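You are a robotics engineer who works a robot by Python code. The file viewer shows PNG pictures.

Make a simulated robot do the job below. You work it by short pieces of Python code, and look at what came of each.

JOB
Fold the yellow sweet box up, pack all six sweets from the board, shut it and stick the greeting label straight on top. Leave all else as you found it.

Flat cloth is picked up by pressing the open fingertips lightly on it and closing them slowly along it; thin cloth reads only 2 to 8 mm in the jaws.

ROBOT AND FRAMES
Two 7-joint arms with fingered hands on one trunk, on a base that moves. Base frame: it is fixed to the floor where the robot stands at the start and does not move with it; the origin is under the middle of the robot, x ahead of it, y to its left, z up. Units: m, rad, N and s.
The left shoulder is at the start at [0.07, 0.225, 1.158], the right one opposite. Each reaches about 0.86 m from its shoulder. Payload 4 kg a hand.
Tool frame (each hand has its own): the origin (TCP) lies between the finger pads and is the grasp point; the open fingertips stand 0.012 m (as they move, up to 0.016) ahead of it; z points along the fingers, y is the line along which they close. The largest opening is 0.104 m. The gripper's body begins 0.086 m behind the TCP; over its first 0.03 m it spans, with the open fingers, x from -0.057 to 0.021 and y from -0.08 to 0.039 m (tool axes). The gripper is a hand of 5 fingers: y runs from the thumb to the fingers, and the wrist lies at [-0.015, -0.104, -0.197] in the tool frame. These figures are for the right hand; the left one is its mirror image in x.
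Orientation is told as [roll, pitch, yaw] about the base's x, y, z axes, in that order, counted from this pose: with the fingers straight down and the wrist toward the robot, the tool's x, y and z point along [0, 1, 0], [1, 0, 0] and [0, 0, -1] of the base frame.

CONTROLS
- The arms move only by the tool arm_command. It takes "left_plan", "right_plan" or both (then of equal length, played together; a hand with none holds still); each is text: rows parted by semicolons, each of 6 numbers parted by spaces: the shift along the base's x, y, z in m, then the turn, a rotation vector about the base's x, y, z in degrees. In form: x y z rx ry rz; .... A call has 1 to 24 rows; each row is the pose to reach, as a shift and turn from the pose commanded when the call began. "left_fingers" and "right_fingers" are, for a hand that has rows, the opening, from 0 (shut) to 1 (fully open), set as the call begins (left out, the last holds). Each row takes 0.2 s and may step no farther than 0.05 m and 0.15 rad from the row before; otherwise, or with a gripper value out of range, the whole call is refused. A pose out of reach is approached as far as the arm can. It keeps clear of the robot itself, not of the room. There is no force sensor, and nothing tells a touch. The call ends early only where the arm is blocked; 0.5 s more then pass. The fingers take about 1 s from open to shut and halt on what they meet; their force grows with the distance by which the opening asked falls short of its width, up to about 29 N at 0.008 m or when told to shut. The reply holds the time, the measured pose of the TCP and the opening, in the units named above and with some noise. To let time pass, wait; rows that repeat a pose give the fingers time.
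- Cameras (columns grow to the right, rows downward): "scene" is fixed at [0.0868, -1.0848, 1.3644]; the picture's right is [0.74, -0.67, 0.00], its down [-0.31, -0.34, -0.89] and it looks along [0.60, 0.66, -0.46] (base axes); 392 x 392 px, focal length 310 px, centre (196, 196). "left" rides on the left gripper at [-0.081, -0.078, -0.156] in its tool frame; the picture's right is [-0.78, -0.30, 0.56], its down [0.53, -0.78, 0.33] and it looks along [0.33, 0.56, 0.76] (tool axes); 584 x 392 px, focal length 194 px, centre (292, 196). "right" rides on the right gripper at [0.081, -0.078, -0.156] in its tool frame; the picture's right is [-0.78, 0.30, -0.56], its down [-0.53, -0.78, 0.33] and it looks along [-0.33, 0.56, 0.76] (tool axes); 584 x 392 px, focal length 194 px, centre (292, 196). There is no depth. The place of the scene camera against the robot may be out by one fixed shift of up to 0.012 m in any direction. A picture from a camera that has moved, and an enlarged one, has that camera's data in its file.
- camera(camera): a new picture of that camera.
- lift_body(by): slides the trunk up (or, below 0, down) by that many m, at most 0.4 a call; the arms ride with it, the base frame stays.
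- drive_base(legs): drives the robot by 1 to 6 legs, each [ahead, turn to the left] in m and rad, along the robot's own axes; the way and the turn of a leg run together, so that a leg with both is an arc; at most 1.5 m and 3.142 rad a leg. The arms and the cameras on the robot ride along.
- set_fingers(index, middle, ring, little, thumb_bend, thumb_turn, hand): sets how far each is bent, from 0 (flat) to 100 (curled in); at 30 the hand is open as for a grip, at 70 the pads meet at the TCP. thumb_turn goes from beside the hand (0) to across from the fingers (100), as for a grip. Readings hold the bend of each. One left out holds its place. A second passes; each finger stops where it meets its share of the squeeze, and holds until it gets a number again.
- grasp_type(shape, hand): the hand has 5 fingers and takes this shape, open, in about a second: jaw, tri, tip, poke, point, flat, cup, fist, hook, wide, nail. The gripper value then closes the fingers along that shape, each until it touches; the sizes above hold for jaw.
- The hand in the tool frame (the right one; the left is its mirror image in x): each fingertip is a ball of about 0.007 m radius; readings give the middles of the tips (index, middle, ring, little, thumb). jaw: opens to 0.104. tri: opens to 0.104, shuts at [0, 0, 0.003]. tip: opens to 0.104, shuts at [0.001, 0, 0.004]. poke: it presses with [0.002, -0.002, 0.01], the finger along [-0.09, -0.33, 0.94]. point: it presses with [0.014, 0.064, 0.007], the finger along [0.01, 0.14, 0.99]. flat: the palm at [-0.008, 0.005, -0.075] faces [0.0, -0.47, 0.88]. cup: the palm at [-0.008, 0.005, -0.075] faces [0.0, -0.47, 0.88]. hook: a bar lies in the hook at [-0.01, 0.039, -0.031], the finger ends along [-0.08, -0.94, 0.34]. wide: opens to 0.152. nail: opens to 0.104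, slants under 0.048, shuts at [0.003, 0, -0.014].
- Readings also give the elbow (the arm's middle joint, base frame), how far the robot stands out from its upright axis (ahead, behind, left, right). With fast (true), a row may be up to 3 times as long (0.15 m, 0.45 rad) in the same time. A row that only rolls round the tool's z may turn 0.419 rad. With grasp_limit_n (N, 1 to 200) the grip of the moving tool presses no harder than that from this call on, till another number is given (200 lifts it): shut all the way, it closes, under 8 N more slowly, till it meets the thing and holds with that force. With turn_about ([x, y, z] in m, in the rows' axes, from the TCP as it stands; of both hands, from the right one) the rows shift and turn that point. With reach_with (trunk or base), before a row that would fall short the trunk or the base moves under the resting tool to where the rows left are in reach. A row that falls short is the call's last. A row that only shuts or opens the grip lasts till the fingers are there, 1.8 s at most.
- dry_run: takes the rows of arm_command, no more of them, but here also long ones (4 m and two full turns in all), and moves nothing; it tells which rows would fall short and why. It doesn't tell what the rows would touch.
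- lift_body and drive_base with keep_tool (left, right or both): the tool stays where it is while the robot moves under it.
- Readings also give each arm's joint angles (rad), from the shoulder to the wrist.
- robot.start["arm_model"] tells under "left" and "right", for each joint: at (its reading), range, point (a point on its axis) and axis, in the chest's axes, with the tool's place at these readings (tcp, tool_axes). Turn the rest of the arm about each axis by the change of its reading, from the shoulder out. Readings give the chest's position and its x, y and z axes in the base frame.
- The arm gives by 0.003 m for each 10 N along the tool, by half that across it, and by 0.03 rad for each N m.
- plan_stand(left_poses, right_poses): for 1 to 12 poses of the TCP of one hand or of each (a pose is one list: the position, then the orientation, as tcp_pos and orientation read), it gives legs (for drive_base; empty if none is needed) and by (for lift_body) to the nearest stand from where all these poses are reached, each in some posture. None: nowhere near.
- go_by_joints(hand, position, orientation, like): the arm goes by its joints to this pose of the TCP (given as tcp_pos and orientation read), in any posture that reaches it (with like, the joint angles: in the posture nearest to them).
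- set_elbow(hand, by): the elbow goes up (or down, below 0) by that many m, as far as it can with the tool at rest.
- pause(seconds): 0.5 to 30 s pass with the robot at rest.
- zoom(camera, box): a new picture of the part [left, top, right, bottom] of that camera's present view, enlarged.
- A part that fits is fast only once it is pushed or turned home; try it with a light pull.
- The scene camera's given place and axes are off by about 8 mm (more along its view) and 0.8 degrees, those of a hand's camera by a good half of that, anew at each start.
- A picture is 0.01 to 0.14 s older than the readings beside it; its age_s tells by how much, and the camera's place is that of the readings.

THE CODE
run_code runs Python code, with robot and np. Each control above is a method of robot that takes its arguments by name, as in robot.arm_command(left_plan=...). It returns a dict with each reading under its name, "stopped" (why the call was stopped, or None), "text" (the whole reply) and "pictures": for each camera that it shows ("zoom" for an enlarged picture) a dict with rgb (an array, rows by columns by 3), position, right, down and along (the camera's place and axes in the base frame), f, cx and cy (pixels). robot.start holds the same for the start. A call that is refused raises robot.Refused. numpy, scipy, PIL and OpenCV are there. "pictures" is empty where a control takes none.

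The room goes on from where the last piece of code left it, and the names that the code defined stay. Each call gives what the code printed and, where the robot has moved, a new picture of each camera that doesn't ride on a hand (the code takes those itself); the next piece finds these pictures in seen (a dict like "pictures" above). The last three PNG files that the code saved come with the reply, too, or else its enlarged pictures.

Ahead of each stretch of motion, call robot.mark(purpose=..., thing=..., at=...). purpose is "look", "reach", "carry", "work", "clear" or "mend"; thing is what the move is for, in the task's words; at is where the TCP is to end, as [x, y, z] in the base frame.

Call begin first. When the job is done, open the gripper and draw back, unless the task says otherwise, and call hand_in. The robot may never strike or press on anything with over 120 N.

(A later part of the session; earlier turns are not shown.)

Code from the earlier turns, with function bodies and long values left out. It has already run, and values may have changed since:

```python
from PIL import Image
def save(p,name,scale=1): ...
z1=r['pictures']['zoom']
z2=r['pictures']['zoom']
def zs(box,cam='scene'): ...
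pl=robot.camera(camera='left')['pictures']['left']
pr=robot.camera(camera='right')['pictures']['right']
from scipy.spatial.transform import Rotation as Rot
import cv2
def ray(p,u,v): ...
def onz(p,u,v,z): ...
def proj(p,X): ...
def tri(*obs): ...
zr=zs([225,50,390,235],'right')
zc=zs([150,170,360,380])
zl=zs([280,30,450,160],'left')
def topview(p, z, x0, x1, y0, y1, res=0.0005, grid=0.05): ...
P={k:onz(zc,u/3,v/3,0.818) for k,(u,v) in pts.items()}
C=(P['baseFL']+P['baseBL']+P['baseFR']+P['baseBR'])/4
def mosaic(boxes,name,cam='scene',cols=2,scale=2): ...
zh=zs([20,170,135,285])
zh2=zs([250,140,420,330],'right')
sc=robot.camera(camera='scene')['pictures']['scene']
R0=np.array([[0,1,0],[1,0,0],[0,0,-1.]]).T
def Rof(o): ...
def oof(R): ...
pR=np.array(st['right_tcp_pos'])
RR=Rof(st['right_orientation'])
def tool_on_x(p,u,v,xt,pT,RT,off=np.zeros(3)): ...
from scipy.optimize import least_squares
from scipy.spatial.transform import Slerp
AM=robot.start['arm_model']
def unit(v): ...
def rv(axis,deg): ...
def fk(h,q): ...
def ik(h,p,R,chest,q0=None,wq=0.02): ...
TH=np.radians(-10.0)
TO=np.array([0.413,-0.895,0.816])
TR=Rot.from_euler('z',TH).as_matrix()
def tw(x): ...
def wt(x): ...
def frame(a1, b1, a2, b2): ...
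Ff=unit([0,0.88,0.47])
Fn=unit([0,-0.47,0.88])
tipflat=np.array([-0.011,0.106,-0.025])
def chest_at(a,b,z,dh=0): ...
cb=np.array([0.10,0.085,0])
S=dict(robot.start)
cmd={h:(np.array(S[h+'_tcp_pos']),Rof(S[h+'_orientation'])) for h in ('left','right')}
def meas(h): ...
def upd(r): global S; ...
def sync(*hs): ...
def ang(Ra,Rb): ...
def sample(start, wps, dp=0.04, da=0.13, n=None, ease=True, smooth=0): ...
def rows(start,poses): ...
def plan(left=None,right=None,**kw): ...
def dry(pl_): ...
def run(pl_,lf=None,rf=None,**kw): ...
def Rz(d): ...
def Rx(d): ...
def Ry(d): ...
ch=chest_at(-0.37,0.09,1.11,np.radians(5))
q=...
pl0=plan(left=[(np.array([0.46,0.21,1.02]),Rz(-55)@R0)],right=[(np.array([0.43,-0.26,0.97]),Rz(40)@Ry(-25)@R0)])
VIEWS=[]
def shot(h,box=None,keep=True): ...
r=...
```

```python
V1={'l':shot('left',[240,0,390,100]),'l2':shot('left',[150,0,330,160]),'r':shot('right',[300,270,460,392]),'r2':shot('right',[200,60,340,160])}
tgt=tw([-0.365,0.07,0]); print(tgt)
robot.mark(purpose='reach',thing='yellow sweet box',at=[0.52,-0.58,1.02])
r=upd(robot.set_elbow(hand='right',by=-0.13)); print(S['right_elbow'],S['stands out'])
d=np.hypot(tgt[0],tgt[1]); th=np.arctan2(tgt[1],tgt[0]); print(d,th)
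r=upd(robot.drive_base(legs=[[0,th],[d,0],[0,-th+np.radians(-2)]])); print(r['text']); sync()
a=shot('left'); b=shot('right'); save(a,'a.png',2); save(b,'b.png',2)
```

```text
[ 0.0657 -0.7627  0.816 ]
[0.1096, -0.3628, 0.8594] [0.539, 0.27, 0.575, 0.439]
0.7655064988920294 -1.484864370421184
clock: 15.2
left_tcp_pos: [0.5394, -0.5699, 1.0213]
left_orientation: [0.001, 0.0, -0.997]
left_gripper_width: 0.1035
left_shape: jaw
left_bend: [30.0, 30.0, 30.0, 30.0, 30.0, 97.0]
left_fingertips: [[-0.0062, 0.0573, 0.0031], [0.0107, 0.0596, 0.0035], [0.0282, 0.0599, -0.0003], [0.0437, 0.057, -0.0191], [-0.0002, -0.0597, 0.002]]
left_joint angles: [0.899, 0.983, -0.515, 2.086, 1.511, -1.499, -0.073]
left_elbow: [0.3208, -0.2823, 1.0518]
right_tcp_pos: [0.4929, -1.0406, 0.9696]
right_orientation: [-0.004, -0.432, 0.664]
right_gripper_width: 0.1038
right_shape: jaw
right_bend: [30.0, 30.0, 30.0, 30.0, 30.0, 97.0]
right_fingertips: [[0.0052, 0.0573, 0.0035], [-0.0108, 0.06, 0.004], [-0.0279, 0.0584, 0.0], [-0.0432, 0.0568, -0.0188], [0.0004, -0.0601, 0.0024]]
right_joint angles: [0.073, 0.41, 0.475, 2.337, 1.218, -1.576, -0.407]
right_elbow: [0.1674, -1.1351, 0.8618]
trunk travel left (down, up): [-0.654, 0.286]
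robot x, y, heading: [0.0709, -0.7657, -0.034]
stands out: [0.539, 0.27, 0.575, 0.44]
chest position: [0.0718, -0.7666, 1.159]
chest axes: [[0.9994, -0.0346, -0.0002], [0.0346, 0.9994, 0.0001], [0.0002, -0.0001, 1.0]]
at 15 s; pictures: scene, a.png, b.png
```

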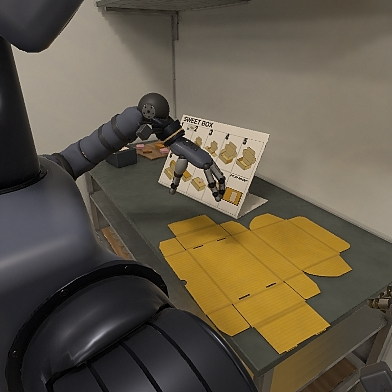

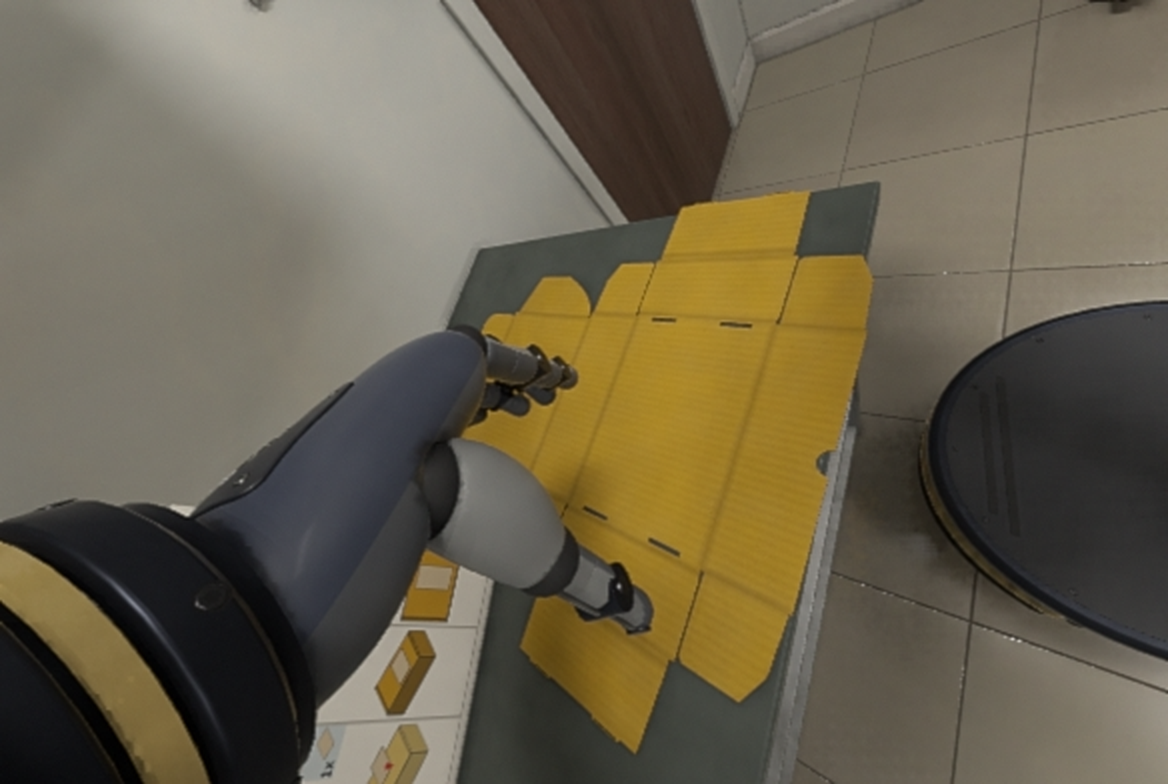

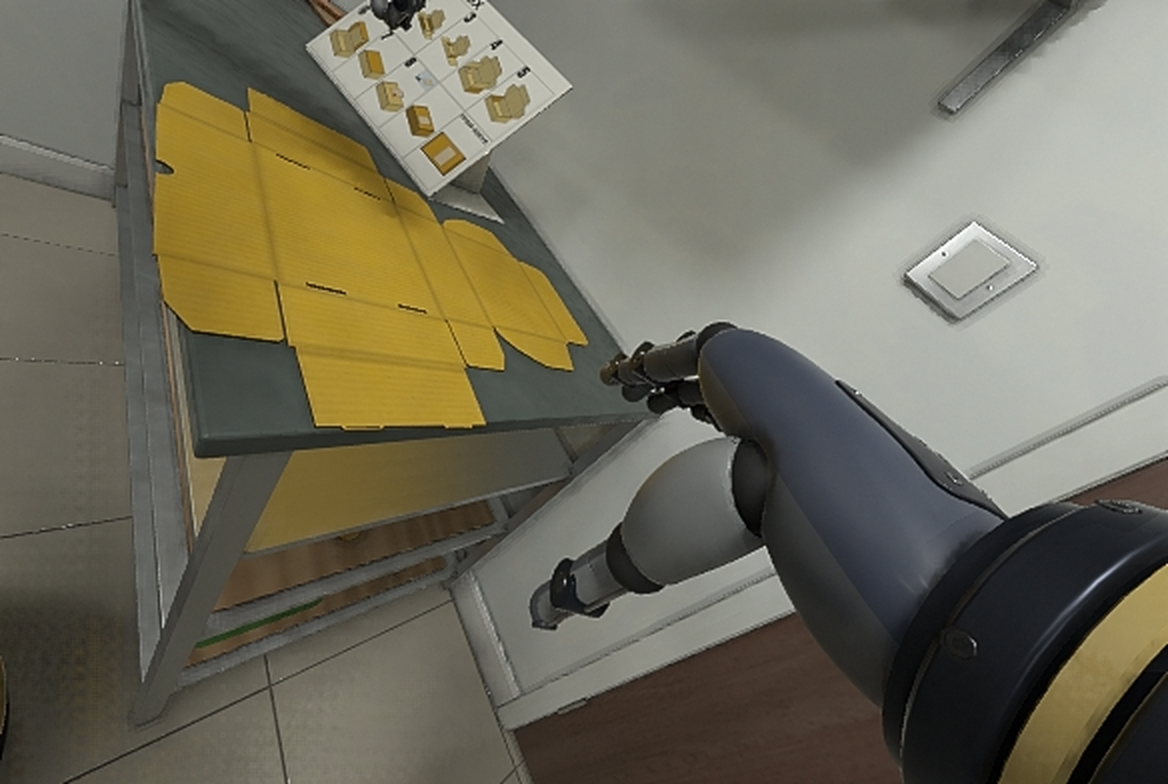

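```python
A=shot('left',[250,80,450,214]); B=shot('left',[250,240,450,384]); Cc=shot('right',[60,30,310,235])
save(A,'a.png',3); save(B,'b.png',3); save(Cc,'c.png',3)
D=shot('scene',[140,90,250,200]); poseL1=meas('left'); poseR1=meas('right')
```

```text
at 15 s; pictures: a.png, b.png, c.png
```

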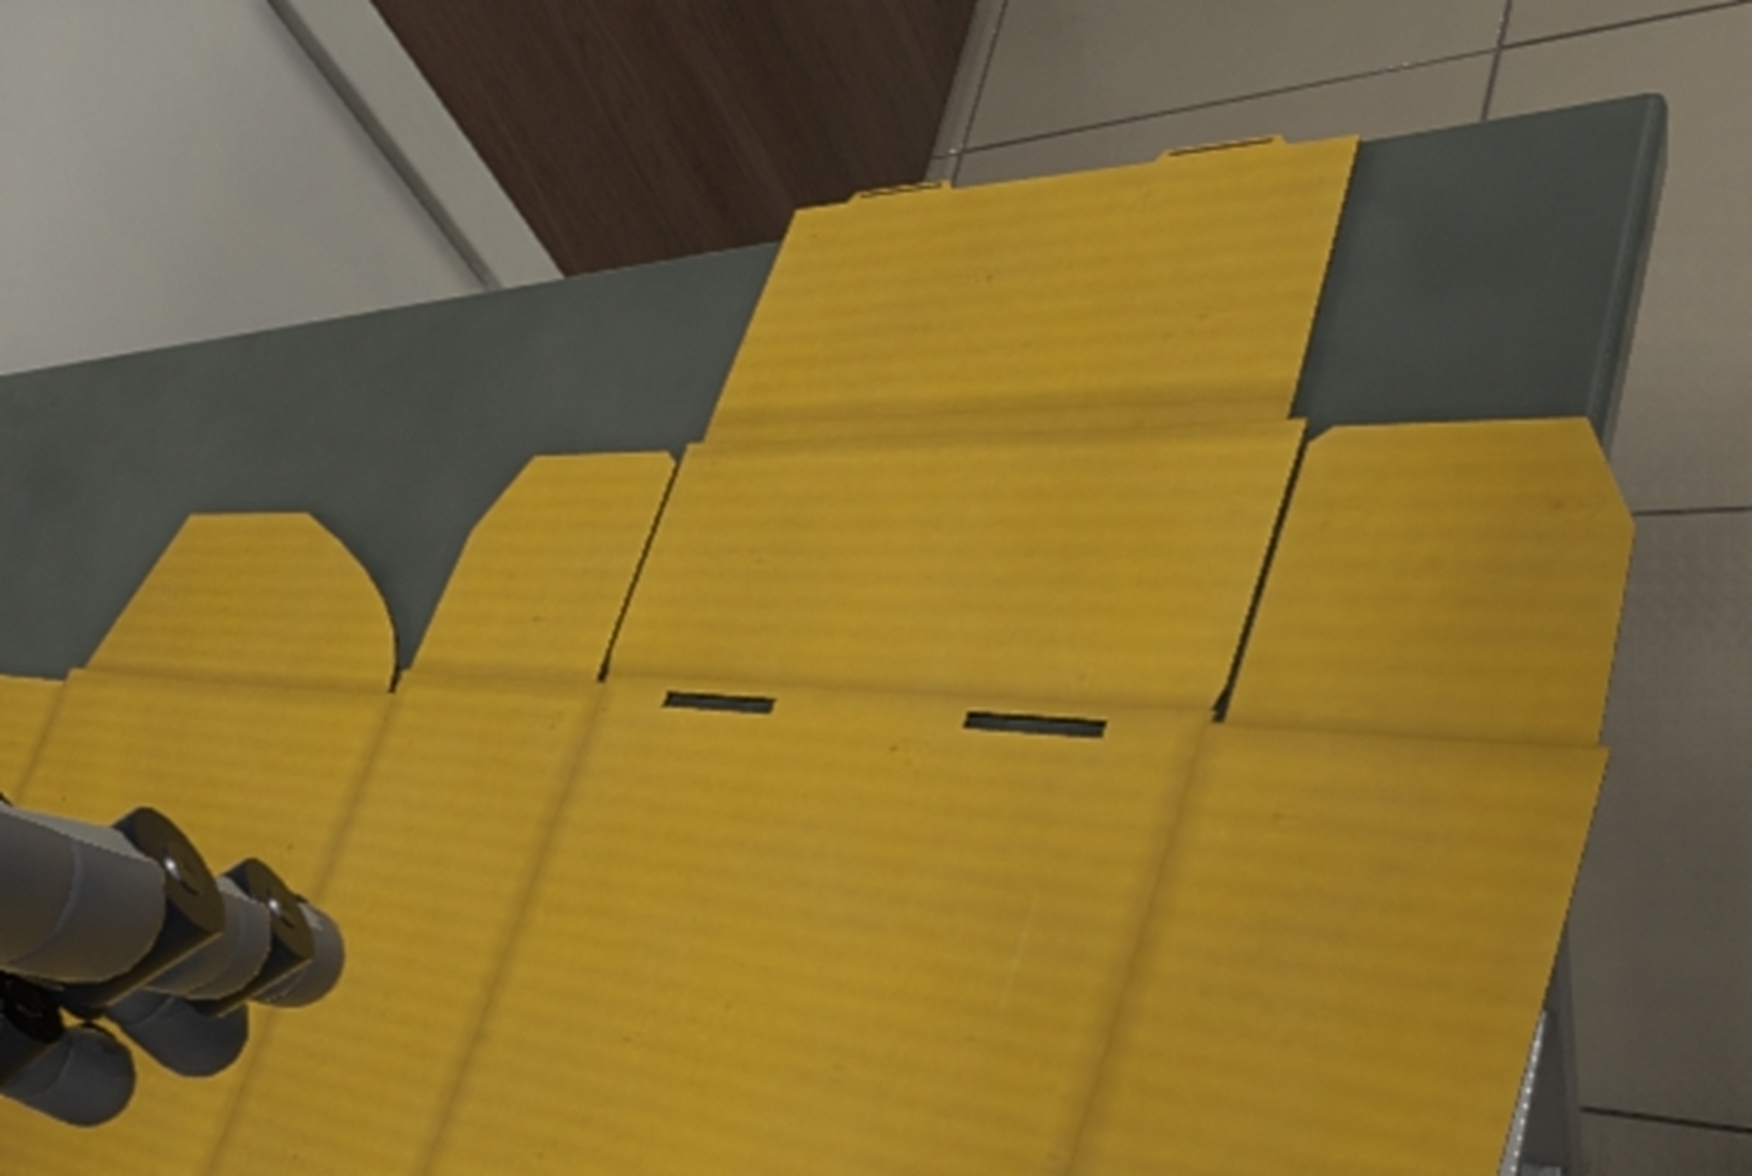

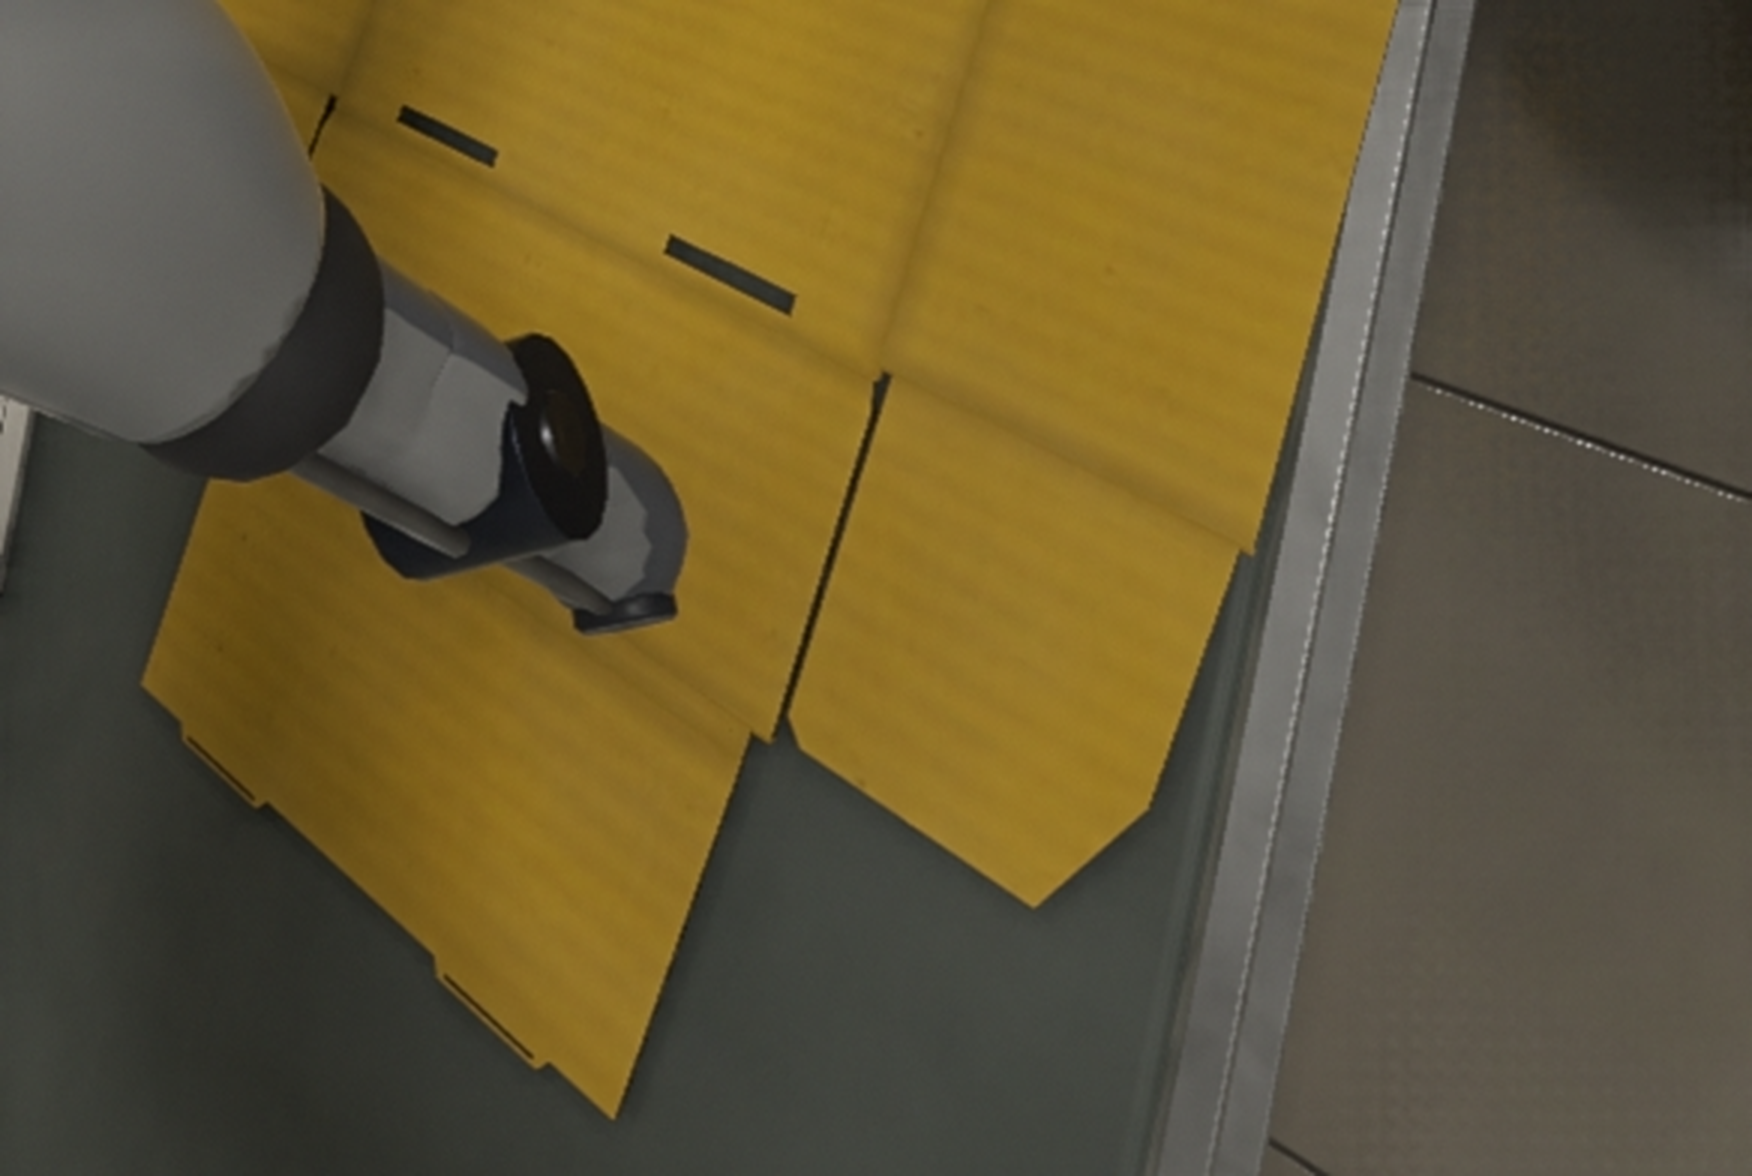

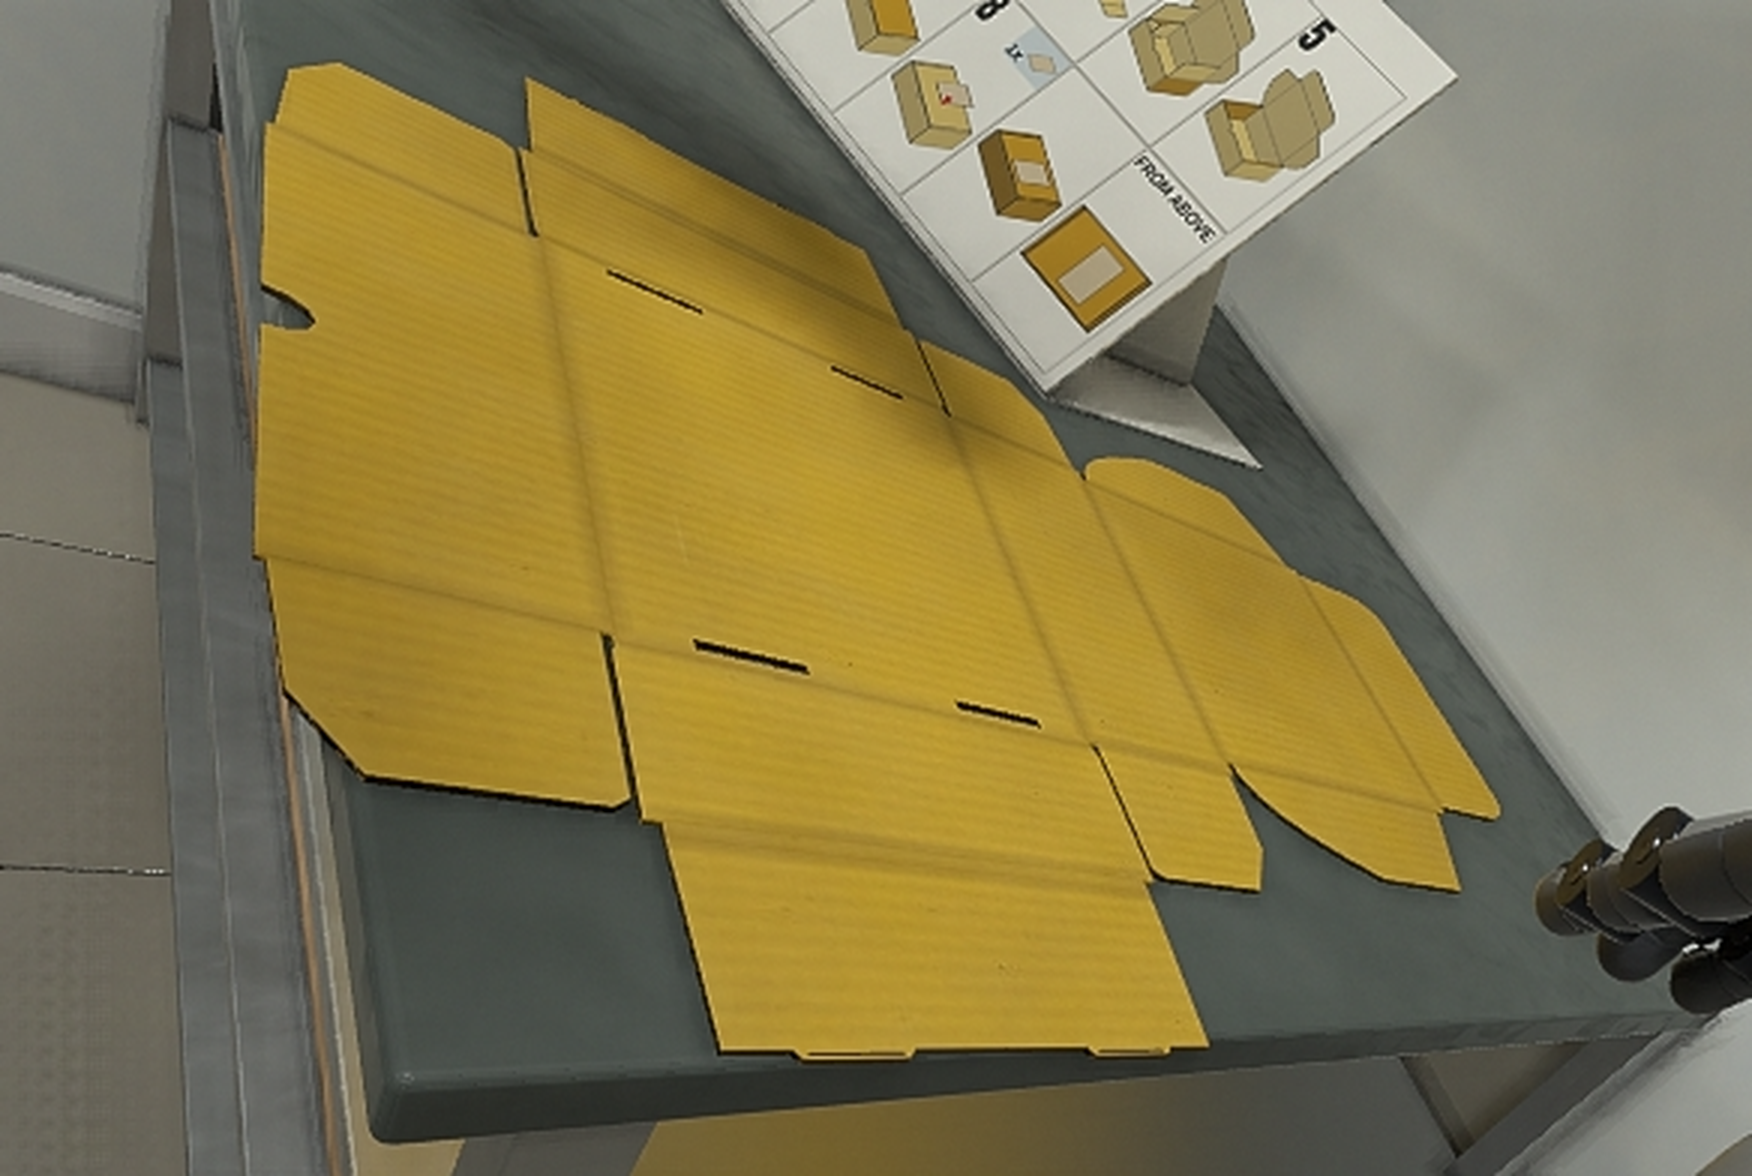

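```python
save(V1['l'],'a.png',2); save(V1['r'],'b.png',2); save(D,'c.png',3)
```

```text
at 15 s; pictures: a.png, b.png, c.png
```

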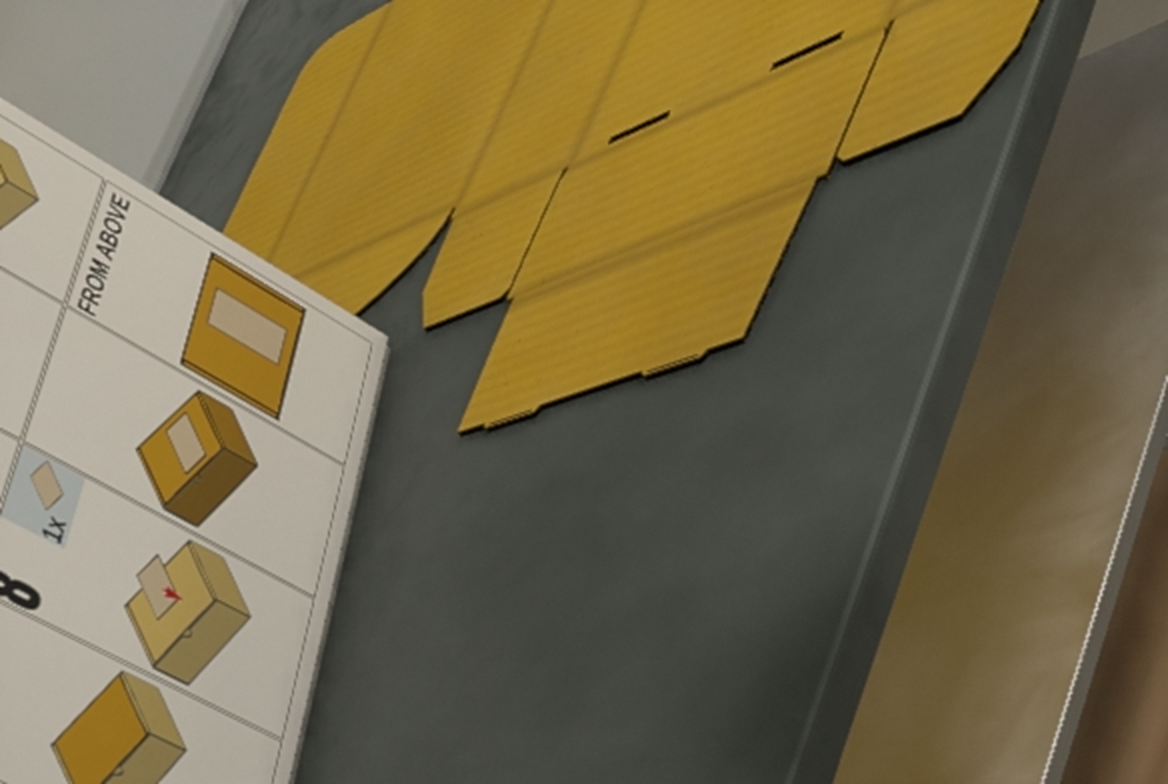

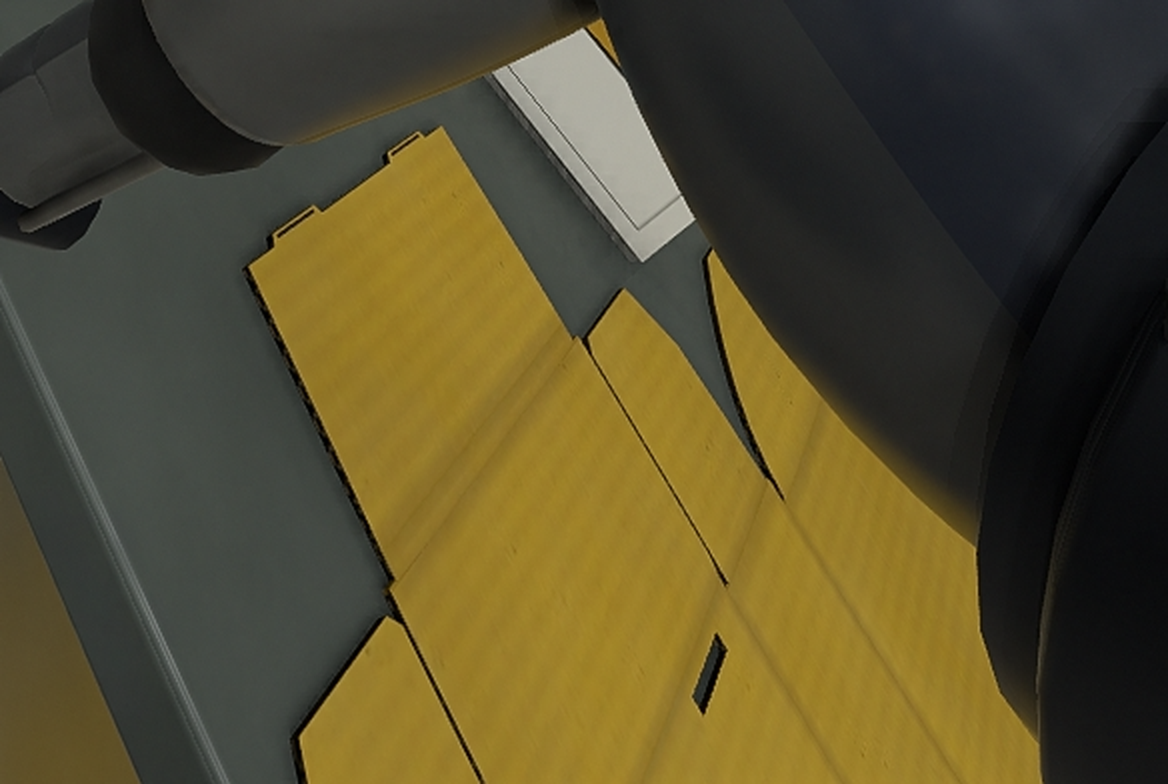

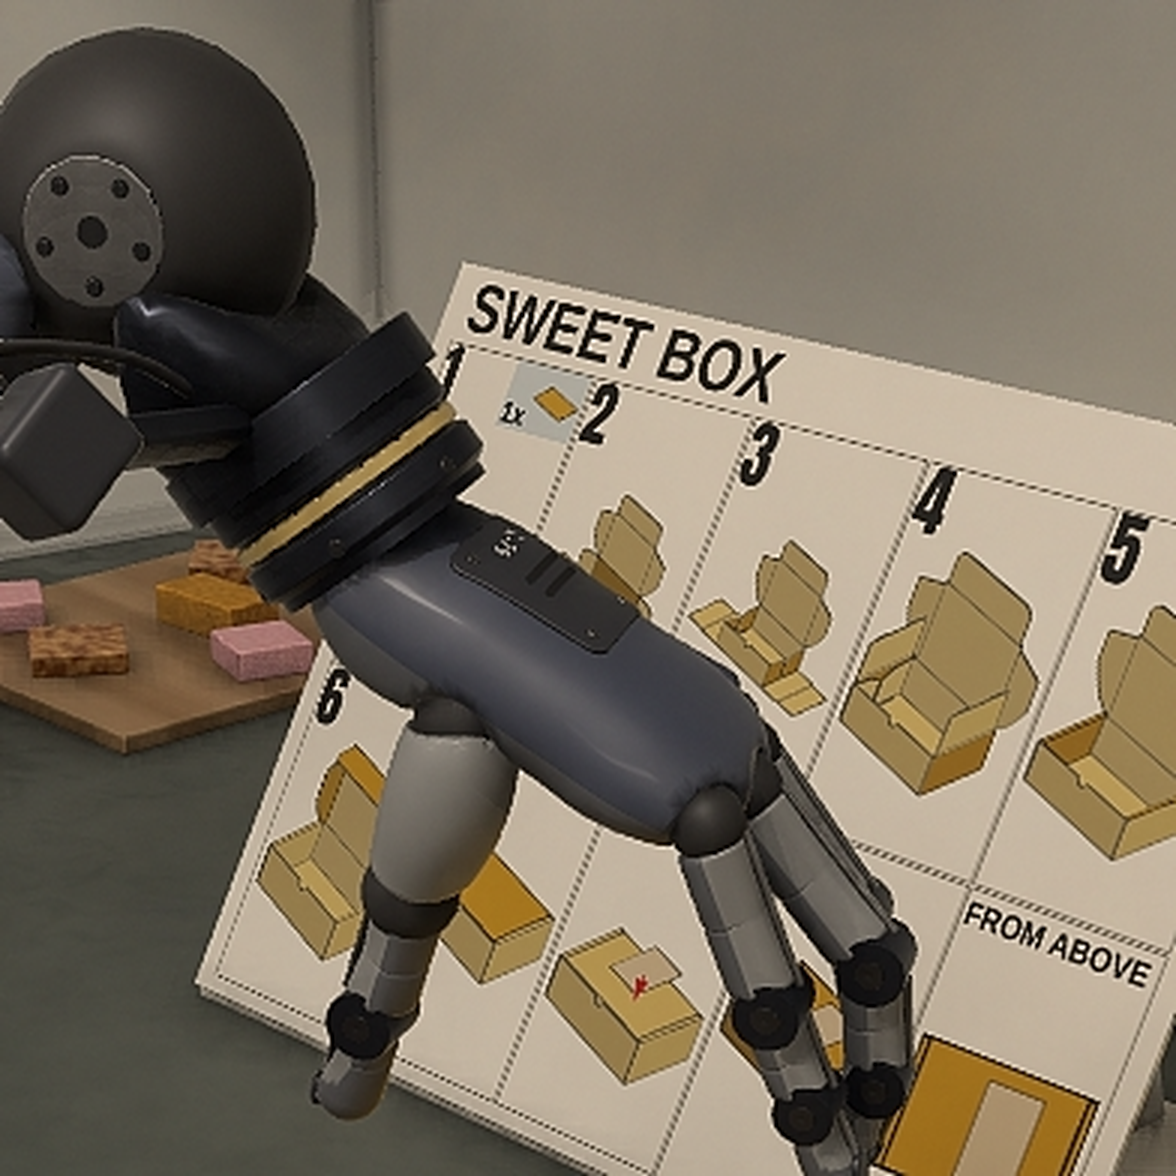

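```python
V1['l']['cam']='left'; V1['r']['cam']='right'; zh['cam']='scene'; zh2['cam']='right'; z2['cam']='scene'; z1['cam']='scene'
OBS=[]
def ob(p,s,**kw):
    for k,(u,v) in kw.items(): OBS.append((p,k,u/s,v/s))
ob(zc,3,inLf=(98,307),inLb=(306,250),earFL=(56,404),earBL=(462,285),slotLf=(271,431),slotLb=(401,388),slotRf=(529,709),slotRb=(678,645),flapL=(660,242),flapR=(1133,557),flapR2=(1055,595),earFR=(458,929),earBR=(956,685),inRf=(728,1030),inRb=(1010,872),frontR=(317,812),frontL=(80,488),cutFR=(461,751),cutBR=(752,625),cutFL=(203,447),cutBL=(456,366),outRf=(574,881),outRb=(874,733),lidRf=(1063,468),cutLidR=(855,565))
ob(zr,3,inLf=(421,198),inLb=(636,105),earFL=(483,436),earBL=(823,215),slotLf=(762,494),slotLb=(850,414),flapL=(960,170),flapR=(1338,636),flapR2=(1320,686),cutFL=(706,527),cutBL=(881,376),frontL=(607,620),cutLidR=(1226,661))
ob(A,3,inRb=(795,210),inRf=(1359,135),outRf=(1306,419),outRb=(688,444),earFR=(1587,418),earFRc=(1634,522),earBR=(533,456),flapR=(189,515),flapR2=(307,513),slotRb=(719,703),slotRf=(1035,724),frontR=(1608,747),cutFR=(1218,721),cutBR=(601,682),lidRf=(70,669),cutLidR=(393,692))
ob(B,3,slotLb=(448,136),slotLf=(731,275),cutBL=(333,97),cutFL=(886,374),frontL=(1253,555),earFL=(1034,908),earFLc=(1149,808),inLf=(615,1118),inLb=(141,685),outLf=(771,744))
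ob(Cc,3,inLf=(527,77),inLb=(863,249),earFL=(340,63),earFLc=(288,69),frontL=(267,122),slotLf=(654,291),slotLb=(866,382),slotRf=(751,656),slotRb=(998,713),frontR=(254,554),earFRc=(285,688),earFR=(364,774),inRf=(721,1048),inRb=(1209,1046),outRf=(643,820),earBR=(1260,889),flapR=(1461,890),flapR2=(1384,879),cutFR=(606,635),cutBR=(1095,746),cutFL=(535,236),cutBL=(949,415),cutLidR=(1231,766),lidRf=(1444,808))
ob(V1['l'],2,inLb=(459,432),inLf=(744,337),earBL=(425,328),earFL=(961,114),slotLb=(639,127),slotLf=(807,51),cutBL=(567,169),cutFL=(891,22))
ob(V1['r'],2,inLf=(248,268),inLb=(441,126),earBL=(623,289),earFL=(299,738),slotLb=(710,674),cutBL=(728,586))
# free 3D points (card)
OBS3=[]
def ob3(p,s,**kw):
    for k,(u,v) in kw.items(): OBS3.append((p,k,u/s,v/s))
ob3(z1,2,cardTL=(185,62),cardTR=(751,190),cardBR=(536,738),cardBL=(22,502))
ob3(Cc,3,cardTR=(1457,76),cardBR=(1045,391)); ob3(zr,3,cardBR=(843,194)); ob3(V1['r'],2,cardBR=(643,262)); ob3(V1['l'],2,cardBR=(386,337))
ob3(zl,2,labTL=(563,478),labTR=(752,328),labBR=(986,493),labBL=(750,659)); ob3(z2,2,labTL=(247,276),labTR=(306,302),labBR=(137,346),labBL=(75,315))
# known points: fingertips
KN=[]
ftR=np.array(robot.start['right_fingertips']); ftL=np.array(robot.start['left_fingertips'])
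KN+=[(zh,pR+RR@ftR[4],378/3,940/3),(zh,pR+RR@ftR[2],1020/3,748/3),(D,poseL1[0]+poseL1[1]@ftL[4],352/3,1085/3)]
CAL={k:np.zeros(6) for k in ('scene','left','right')}
def corr(p,c=None):
    c=CAL[p['cam']] if c is None else c
    M=np.stack([p['right'],p['down'],p['along']],1); U,_,Vt=np.linalg.svd(M); M=U@Vt
    M2=M@Rot.from_rotvec(c[3:]).as_matrix()
    return {**p,'position':np.array(p['position'])+M@c[:3],'right':M2[:,0],'down':M2[:,1],'along':M2[:,2]}
def BA():
    names=sorted({o[1] for o in OBS}); n3=sorted({o[1] for o in OBS3})
    x0=np.r_[np.zeros(18),0.818]
    for k in names:
        o=[o for o in OBS if o[1]==k][0]; x0=np.r_[x0,onz(o[0],o[2],o[3],0.818)[:2]]
    for k in n3: x0=np.r_[x0,tri(*[(o[0],o[2],o[3]) for o in OBS3 if o[1]==k])[0]]
    ci={'scene':0,'left':6,'right':12}
    # per-pose noise of the hand readings
    keys=[]
    def key(p):
        if p['cam']=='scene': return None
        for i,(c,pos) in enumerate(keys):
            if c==p['cam'] and np.linalg.norm(pos-p['position'])<0.005: return i
        keys.append((p['cam'],np.array(p['position']))); return len(keys)-1
    ks={id(o[0]):key(o[0]) for o in OBS+OBS3+KN}; n0=len(x0); x0=np.r_[x0,np.zeros(6*len(keys))]
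    def f(x):
        cache={}; res=[]
        def cam(p):
            if id(p) not in cache:
                c=x[ci[p['cam']]:ci[p['cam']]+6].copy()
                if ks[id(p)] is not None: c=c+x[n0+6*ks[id(p)]:n0+6*ks[id(p)]+6]
                cache[id(p)]=corr(p,c)
            return cache[id(p)]
        for p,k,u,v in OBS:
            i=19+2*names.index(k); res+=list((proj(cam(p),[x[i],x[i+1],x[18]])-[u,v])/0.6)
        for p,k,u,v in OBS3:
            i=19+2*len(names)+3*n3.index(k); res+=list((proj(cam(p),x[i:i+3])-[u,v])/0.7)
        for p,X,u,v in KN: res+=list((proj(cam(p),X)-[u,v])/3)
        res+=list(x[0:3]/0.009)+list(x[3:6]/0.01)+list(x[6:9]/0.004)+list(x[9:12]/0.007)+list(x[12:15]/0.004)+list(x[15:18]/0.007)
        res+=list((x[n0:].reshape(-1,6)/np.r_[[0.0007]*3,[0.002]*3]).ravel())
        return np.array(res)
    s=least_squares(f,x0,loss='soft_l1',x_scale=0.01); x=s.x
    cov=np.linalg.inv(s.jac.T@s.jac); sd=np.sqrt(np.diag(cov))
    for k,i in ci.items(): CAL[k]=x[i:i+6]; print(k,np.round(x[i:i+3]*1000,1),np.round(np.degrees(x[i+3:i+6]),2),'sd',np.round(sd[i:i+3]*1000,1))
    print('z',x[18],sd[18],'rms',np.sqrt(np.mean(s.fun[:2*len(OBS)]**2))*0.6,'KN res',np.round(s.fun[2*len(OBS)+2*len(OBS3):2*len(OBS)+2*len(OBS3)+2*len(KN)]*3,1))
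    PP={k:np.r_[x[19+2*i:21+2*i],x[18]] for i,k in enumerate(names)}
    PP.update({k:x[19+2*len(names)+3*i:22+2*len(names)+3*i] for i,k in enumerate(n3)})
    return PP
PP=BA()
C=np.mean([PP[k] for k in ('slotLf','slotLb','slotRf','slotRb')],0)
ey=unit(PP['inLf']+PP['inLb']-PP['inRf']-PP['inRb']); ex=np.array([ey[1],-ey[0],0]); print(C,np.degrees(np.arctan2(ex[1],ex[0])))
for k in PP: print(k,PP[k],np.round([(PP[k]-C)@ex,(PP[k]-C)@ey],4))
```

```text
code15:62: RuntimeWarning: invalid value encountered in sqrt
  cov=np.linalg.inv(s.jac.T@s.jac); sd=np.sqrt(np.diag(cov))
scene [-5.9  0.8 -2.3] [ 0.25 -0.28 -0.46] sd [1.9 1.7 2.3]
left [-1.5 -2.3  2.6] [ 0.6  -0.09 -0.07] sd [1.4 2.  1.6]
right [-4.7 -3.1  2. ] [-0.04 -0.13  0.15] sd [1.9 1.2 1.6]
z 0.8223206987952736 0.001757623338533873 rms 0.3525679623765498 KN res [ 0.1 -0.6  0.4 -0.4 -0.9  1.5]
[ 0.5956 -0.6549  0.8223] -13.011971883639504
cutBL [ 0.6986 -0.5601  0.8223] [0.079  0.1155]
cutBR [ 0.6461 -0.7866  0.8223] [ 0.0788 -0.117 ]
cutFL [ 0.5461 -0.524   0.8223] [-0.0777  0.1163]
cutFR [ 0.4932 -0.7503  0.8223] [-0.0783 -0.116 ]
cutLidR [ 0.717  -0.7949  0.8223] [ 0.1498 -0.1091]
earBL [ 0.7643 -0.502   0.8223] [0.1299 0.1869]
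earBR [ 0.6801 -0.8667  0.8223] [ 0.13   -0.1874]
earFL [ 0.5121 -0.4434  0.8223] [-0.129   0.1872]
earFLc [ 0.4939 -0.4648  0.8223] [-0.1419  0.1623]
earFR [ 0.4275 -0.8081  0.8223] [-0.1293 -0.1872]
earFRc [ 0.4208 -0.7819  0.8223] [-0.1417 -0.1632]
flapL [ 0.8957 -0.5515  0.8223] [0.2691 0.1683]
flapR [ 0.8201 -0.8803  0.8223] [ 0.2695 -0.1691]
flapR2 [ 0.7656 -0.8681  0.8223] [ 0.2136 -0.1695]
frontL [ 0.4784 -0.5092  0.8223] [-0.147   0.1155]
frontR [ 0.4265 -0.7343  0.8223] [-0.1469 -0.1155]
inLb [ 0.7245 -0.4126  0.8223] [0.0711 0.2651]
inLf [ 0.5868 -0.381   0.8223] [-0.0703  0.2648]
inRb [ 0.6052 -0.9295  0.8223] [ 0.0712 -0.2654]
inRf [ 0.4673 -0.8972  0.8223] [-0.0704 -0.265 ]
lidRf [ 0.8616 -0.8263  0.8223] [ 0.2977 -0.1071]
outLf [ 0.5626 -0.4524  0.8223] [-0.0777  0.1899]
outRb [ 0.6291 -0.8575  0.8223] [ 0.0783 -0.1899]
outRf [ 0.4773 -0.8225  0.8223] [-0.0775 -0.19  ]
slotLb [ 0.6603 -0.5552  0.8223] [0.0406 0.1117]
slotLf [ 0.5813 -0.5368  0.8223] [-0.0405  0.1118]
slotRb [ 0.6099 -0.7728  0.8223] [ 0.0405 -0.1117]
slotRf [ 0.5309 -0.7546  0.8223] [-0.0406 -0.1118]
cardBL [ 0.0639 -1.1073  1.3782] [-0.4162 -0.5606]
cardBR [ 0.7853 -0.5053  0.8256] [0.1512 0.1884]
cardTL [-0.0623 -1.2561  1.4132] [-0.5057 -0.7339]
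cardTR [ 0.9375 -0.494   1.0842] [0.2969 0.2337]
labBL [0.6794 0.2686 0.8924] [-0.1263  0.9187]
labBR [0.6813 0.1926 0.8929] [-0.1073  0.845 ]
labTL [0.7968 0.2711 0.8908] [-0.0125  0.9475]
labTR [0.7955 0.1957 0.8938] [0.0032 0.8737]
at 15 s; pictures: none, as the robot has not moved
```

```python
OBS3=[o for o in OBS3 if o[1] not in('cardBL','cardTL')]
ZT=0.8203
BOX={'c':np.array([C[0],C[1],ZT]),'yaw':-13.01}
def bR(): return Rz(BOX['yaw'])
def bw(x): return BOX['c']+np.asarray(x,float)@bR().T
def wb(x): return (np.asarray(x,float)-BOX['c'])@bR()
def boxview(p,w,u0,u1,v0,v1,res=0.0003,grid=0.01):
    us=np.arange(u1,u0,-res); vs=np.arange(v1,v0,-res); U,V=np.meshgrid(us,vs,indexing='ij')
    uv=proj(corr(p),bw(np.stack([U,V,np.full_like(U,w)],-1))).astype(np.float32)
    im=cv2.remap(np.asarray(p['rgb']).astype(np.uint8),uv[...,0]-0.5,uv[...,1]-0.5,cv2.INTER_CUBIC)
    return im,us,vs
im,us,vs=boxview(zc,0.002,-0.16,0.38,-0.29,0.29,0.0004)
g=im.astype(float).mean(2)
from scipy.ndimage import gaussian_filter1d
def minima(prof,xs,thr=1.5):
    d=gaussian_filter1d(prof,2)-gaussian_filter1d(prof,14)
    return [(round(xs[i],4),round(d[i],1)) for i in range(1,len(d)-1) if d[i]<d[i-1] and d[i]<d[i+1] and d[i]<-thr]
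print('u creases',minima(g[:,(np.abs(vs)<0.08)&(np.abs(vs)>0.02)].mean(1),us))
print('v base',minima(g[(np.abs(us)<0.02)].mean(0),vs))
print('v front',minima(g[(us<-0.085)&(us>-0.135)].mean(0),vs))
print('v back',minima(g[(us>0.085)&(us<0.135)].mean(0),vs))
print('v lid',minima(g[(us>0.22)&(us<0.26)].mean(0),vs))
Ac=corr(A); print('right edge',[onz(Ac,u/3,v/3,ZT-0.001) for u,v in [(0,375),(700,255),(1400,136),(1645,94)]])
Cx=corr(Cc); zcc=corr(zc)
print('corner',onz(zcc,603/3,1122/3,ZT-0.001),onz(Cx,405/3,1078/3,ZT-0.001))
Bc=corr(B); print('front edge',[onz(Ac,u/3,v/3,ZT-0.004) for u,v in [(1667,110),(1610,430)]],[onz(Bc,u/3,v/3,ZT-0.004) for u,v in [(1160,1100),(1262,590)]])
plc=corr(pl); print('left',onz(plc,617/2,440/2,ZT),onz(plc,558/2,177/2,ZT),onz(plc,1168/2,228/2,ZT))
Image.fromarray(im).save('a.png')
```

```text
np.float64(-2.3)), (np.float64(0.1652), np.float64(-2.0)), (np.float64(0.1576), np.float64(-2.0)), (np.float64(0.1496), np.float64(-2.1)), (np.float64(0.1424), np.float64(-2.7)), (np.float64(0.1344), np.float64(-1.6)), (np.float64(0.1176), np.float64(-11.8)), (np.float64(0.1024), np.float64(-1.7)), (np.float64(0.0948), np.float64(-2.2)), (np.float64(0.0872), np.float64(-2.3)), (np.float64(0.0796), np.float64(-2.3)), (np.float64(0.072), np.float64(-2.3)), (np.float64(0.0644), np.float64(-2.3)), (np.float64(0.0568), np.float64(-2.5)), (np.float64(0.0488), np.float64(-2.1)), (np.float64(0.0412), np.float64(-2.1)), (np.float64(0.0336), np.float64(-2.9)), (np.float64(0.0264), np.float64(-2.6)), (np.float64(0.0184), np.float64(-2.2)), (np.float64(0.0108), np.float64(-2.7)), (np.float64(0.0032), np.float64(-2.1)), (np.float64(-0.0048), np.float64(-2.6)), (np.float64(-0.0124), np.float64(-2.4)), (np.float64(-0.0196), np.float64(-2.8)), (np.float64(-0.0272), np.float64(-2.2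)), (np.float64(-0.0352), np.float64(-2.1)), (np.float64(-0.0432), np.float64(-2.1)), (np.float64(-0.0504), np.float64(-1.9)), (np.float64(-0.058), np.float64(-2.4)), (np.float64(-0.066), np.float64(-2.4)), (np.float64(-0.0736), np.float64(-2.9)), (np.float64(-0.0808), np.float64(-2.3)), (np.float64(-0.0888), np.float64(-2.1)), (np.float64(-0.0964), np.float64(-2.4)), (np.float64(-0.1036), np.float64(-2.8)), (np.float64(-0.1184), np.float64(-9.6)), (np.float64(-0.1332), np.float64(-1.9)), (np.float64(-0.1404), np.float64(-2.4)), (np.float64(-0.1484), np.float64(-2.1)), (np.float64(-0.156), np.float64(-1.8)), (np.float64(-0.1636), np.float64(-2.2)), (np.float64(-0.1712), np.float64(-2.0)), (np.float64(-0.1892), np.float64(-5.6)), (np.float64(-0.196), np.float64(-6.9)), (np.float64(-0.214), np.float64(-2.3)), (np.float64(-0.2216), np.float64(-1.7)), (np.float64(-0.2292), np.float64(-1.8)), (np.float64(-0.2364), np.float64(-2.0)), (np.float64(-0.2444), np.float64(-1.7)), (np.float64(-0.2664), np.float64(-42.4))]
v front [(np.float64(0.1892), np.float64(-26.4)), (np.float64(0.1756), np.float64(-1.9)), (np.float64(0.168), np.float64(-2.8)), (np.float64(0.16), np.float64(-3.1)), (np.float64(0.1524), np.float64(-2.4)), (np.float64(0.1452), np.float64(-3.1)), (np.float64(0.1372), np.float64(-2.8)), (np.float64(0.1296), np.float64(-2.5)), (np.float64(0.114), np.float64(-11.1)), (np.float64(0.0976), np.float64(-2.7)), (np.float64(0.0904), np.float64(-2.8)), (np.float64(0.0824), np.float64(-2.1)), (np.float64(0.0744), np.float64(-2.9)), (np.float64(0.0668), np.float64(-2.6)), (np.float64(0.0596), np.float64(-3.1)), (np.float64(0.052), np.float64(-2.3)), (np.float64(0.044), np.float64(-2.5)), (np.float64(0.0364), np.float64(-2.9)), (np.float64(0.0292), np.float64(-3.5)), (np.float64(0.0212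), np.float64(-3.3)), (np.float64(0.0136), np.float64(-3.2)), (np.float64(0.0056), np.float64(-3.2)), (np.float64(-0.0016), np.float64(-2.6)), (np.float64(-0.0096), np.float64(-2.8)), (np.float64(-0.0172), np.float64(-2.8)), (np.float64(-0.0248), np.float64(-2.3)), (np.float64(-0.0324), np.float64(-2.8)), (np.float64(-0.04), np.float64(-2.3)), (np.float64(-0.048), np.float64(-2.2)), (np.float64(-0.0556), np.float64(-2.5)), (np.float64(-0.0632), np.float64(-2.6)), (np.float64(-0.0708), np.float64(-2.6)), (np.float64(-0.0784), np.float64(-2.8)), (np.float64(-0.086), np.float64(-2.6)), (np.float64(-0.094), np.float64(-2.3)), (np.float64(-0.1012), np.float64(-1.9)), (np.float64(-0.1152), np.float64(-9.8)), (np.float64(-0.1296), np.float64(-2.0)), (np.float64(-0.1372), np.float64(-2.1)), (np.float64(-0.1448), np.float64(-2.1)), (np.float64(-0.1528), np.float64(-2.1)), (np.float64(-0.1604), np.float64(-1.9)), (np.float64(-0.1676), np.float64(-2.1)), (np.float64(-0.1884), np.float64(-47.7)), (np.float64(-0.2744), np.float64(-11.1)), (np.float64(-0.2784), np.float64(-13.3))]
v back [(np.float64(0.2872), np.float64(-1.6)), (np.float64(0.26), np.float64(-2.5)), (np.float64(0.2548), np.float64(-2.5)), (np.float64(0.1892), np.float64(-24.8)), (np.float64(0.1692), np.float64(-2.0)), (np.float64(0.1616), np.float64(-1.8)), (np.float64(0.1536), np.float64(-1.7)), (np.float64(0.1464), np.float64(-1.8)), (np.float64(0.1384), np.float64(-2.0)), (np.float64(0.1148), np.float64(-10.0)), (np.float64(0.1028), np.float64(-1.7)), (np.float64(0.0952), np.float64(-2.3)), (np.float64(0.0876), np.float64(-2.2)), (np.float64(0.08), np.float64(-2.2)), (np.float64(0.0724), np.float64(-2.1)), (np.float64(0.0648), np.float64(-2.1)), (np.float64(0.0572), np.float64(-1.6)), (np.float64(0.0496), np.float64(-2.1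)), (np.float64(0.0416), np.float64(-1.9)), (np.float64(0.0344), np.float64(-1.8)), (np.float64(0.0264), np.float64(-2.0)), (np.float64(0.0188), np.float64(-2.3)), (np.float64(0.0112), np.float64(-2.0)), (np.float64(0.0036), np.float64(-2.3)), (np.float64(-0.004), np.float64(-2.2)), (np.float64(-0.0116), np.float64(-1.8)), (np.float64(-0.0192), np.float64(-2.2)), (np.float64(-0.0272), np.float64(-1.7)), (np.float64(-0.0348), np.float64(-2.3)), (np.float64(-0.0424), np.float64(-2.1)), (np.float64(-0.05), np.float64(-1.7)), (np.float64(-0.0576), np.float64(-2.0)), (np.float64(-0.0652), np.float64(-2.2)), (np.float64(-0.0732), np.float64(-2.2)), (np.float64(-0.0808), np.float64(-2.4)), (np.float64(-0.088), np.float64(-2.4)), (np.float64(-0.096), np.float64(-2.1)), (np.float64(-0.104), np.float64(-2.2)), (np.float64(-0.1152), np.float64(-7.3)), (np.float64(-0.1332), np.float64(-2.4)), (np.float64(-0.1408), np.float64(-2.3)), (np.float64(-0.148), np.float64(-1.8)), (np.float64(-0.1556), np.float64(-2.0)), (np.float64(-0.1636), np.float64(-2.5)), (np.float64(-0.1712), np.float64(-1.7)), (np.float64(-0.1888), np.float64(-45.8)), (np.float64(-0.2612), np.float64(-6.6)), (np.float64(-0.2664), np.float64(-5.4))]
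v lid [(np.float64(0.2612), np.float64(-2.1)), (np.float64(0.254), np.float64(-4.3)), (np.float64(0.2344), np.float64(-4.6)), (np.float64(0.208), np.float64(-17.1)), (np.float64(0.1708), np.float64(-27.7)), (np.float64(0.158), np.float64(-2.1)), (np.float64(0.1504), np.float64(-2.4)), (np.float64(0.1428), np.float64(-2.1)), (np.float64(0.1352), np.float64(-2.0)), (np.float64(0.1276), np.float64(-2.0)), (np.float64(0.12), np.float64(-1.6)), (np.float64(0.1056), np.float64(-8.9)), (np.float64(0.0888), np.float64(-2.2)), (np.float64(0.0808), np.float64(-1.7)), (np.float64(0.0736), np.float64(-1.7)), (np.float64(0.0584), np.float64(-1.9)), (np.float64(0.0508), np.float64(-2.1)), (np.float64(0.0432), np.float64(-2.0)), (np.float64(0.0356), np.float64(-2.7)), (np.float64(0.0276), np.float64(-2.3)), (np.float64(0.02), np.float64(-2.9)), (np.float64(0.0124), np.float64(-3.3)), (np.float64(0.0048), np.float64(-2.6)), (np.float64(-0.0028), np.float64(-2.9)), (np.float64(-0.0104), np.float64(-2.8)), (np.float64(-0.018), np.float64(-2.8)), (np.float64(-0.026), np.float64(-2.4)), (np.float64(-0.0336), np.float64(-3.0)), (np.float64(-0.0412), np.float64(-3.0)), (np.float64(-0.0488), np.float64(-2.7)), (np.float64(-0.0564), np.float64(-2.6)), (np.float64(-0.064), np.float64(-2.2)), (np.float64(-0.072), np.float64(-2.4)), (np.float64(-0.0792), np.float64(-2.6)), (np.float64(-0.0868), np.float64(-2.4)), (np.float64(-0.0948), np.float64(-1.7)), (np.float64(-0.108), np.float64(-8.8)), (np.float64(-0.1244), np.float64(-2.6)), (np.float64(-0.1316), np.float64(-1.6)), (np.float64(-0.1396), np.float64(-1.8)), (np.float64(-0.1468), np.float64(-1.8)), (np.float64(-0.1704), np.float64(-49.0)), (np.float64(-0.2272), np.float64(-5.1))]
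right edge [array([ 0.9545, -0.9837,  0.8193]), array([ 0.6351, -0.9278,  0.8193]), array([ 0.4587, -0.8966,  0.8193]), array([ 0.4143, -0.8888,  0.8193])]
corner [ 0.4108 -0.8882  0.8193] [ 0.4138 -0.8899  0.8193]
front edge [array([ 0.4107, -0.8858,  0.8163]), array([ 0.4232, -0.8086,  0.8163])] [array([ 0.4921, -0.4213,  0.8163]), array([ 0.4775, -0.5028,  0.8163])]
left [0.6642 0.5209 0.8203] [1.2521 0.4221 0.8203] [0.5722 0.041  0.8203]
at 15 s; pictures: a.png
```

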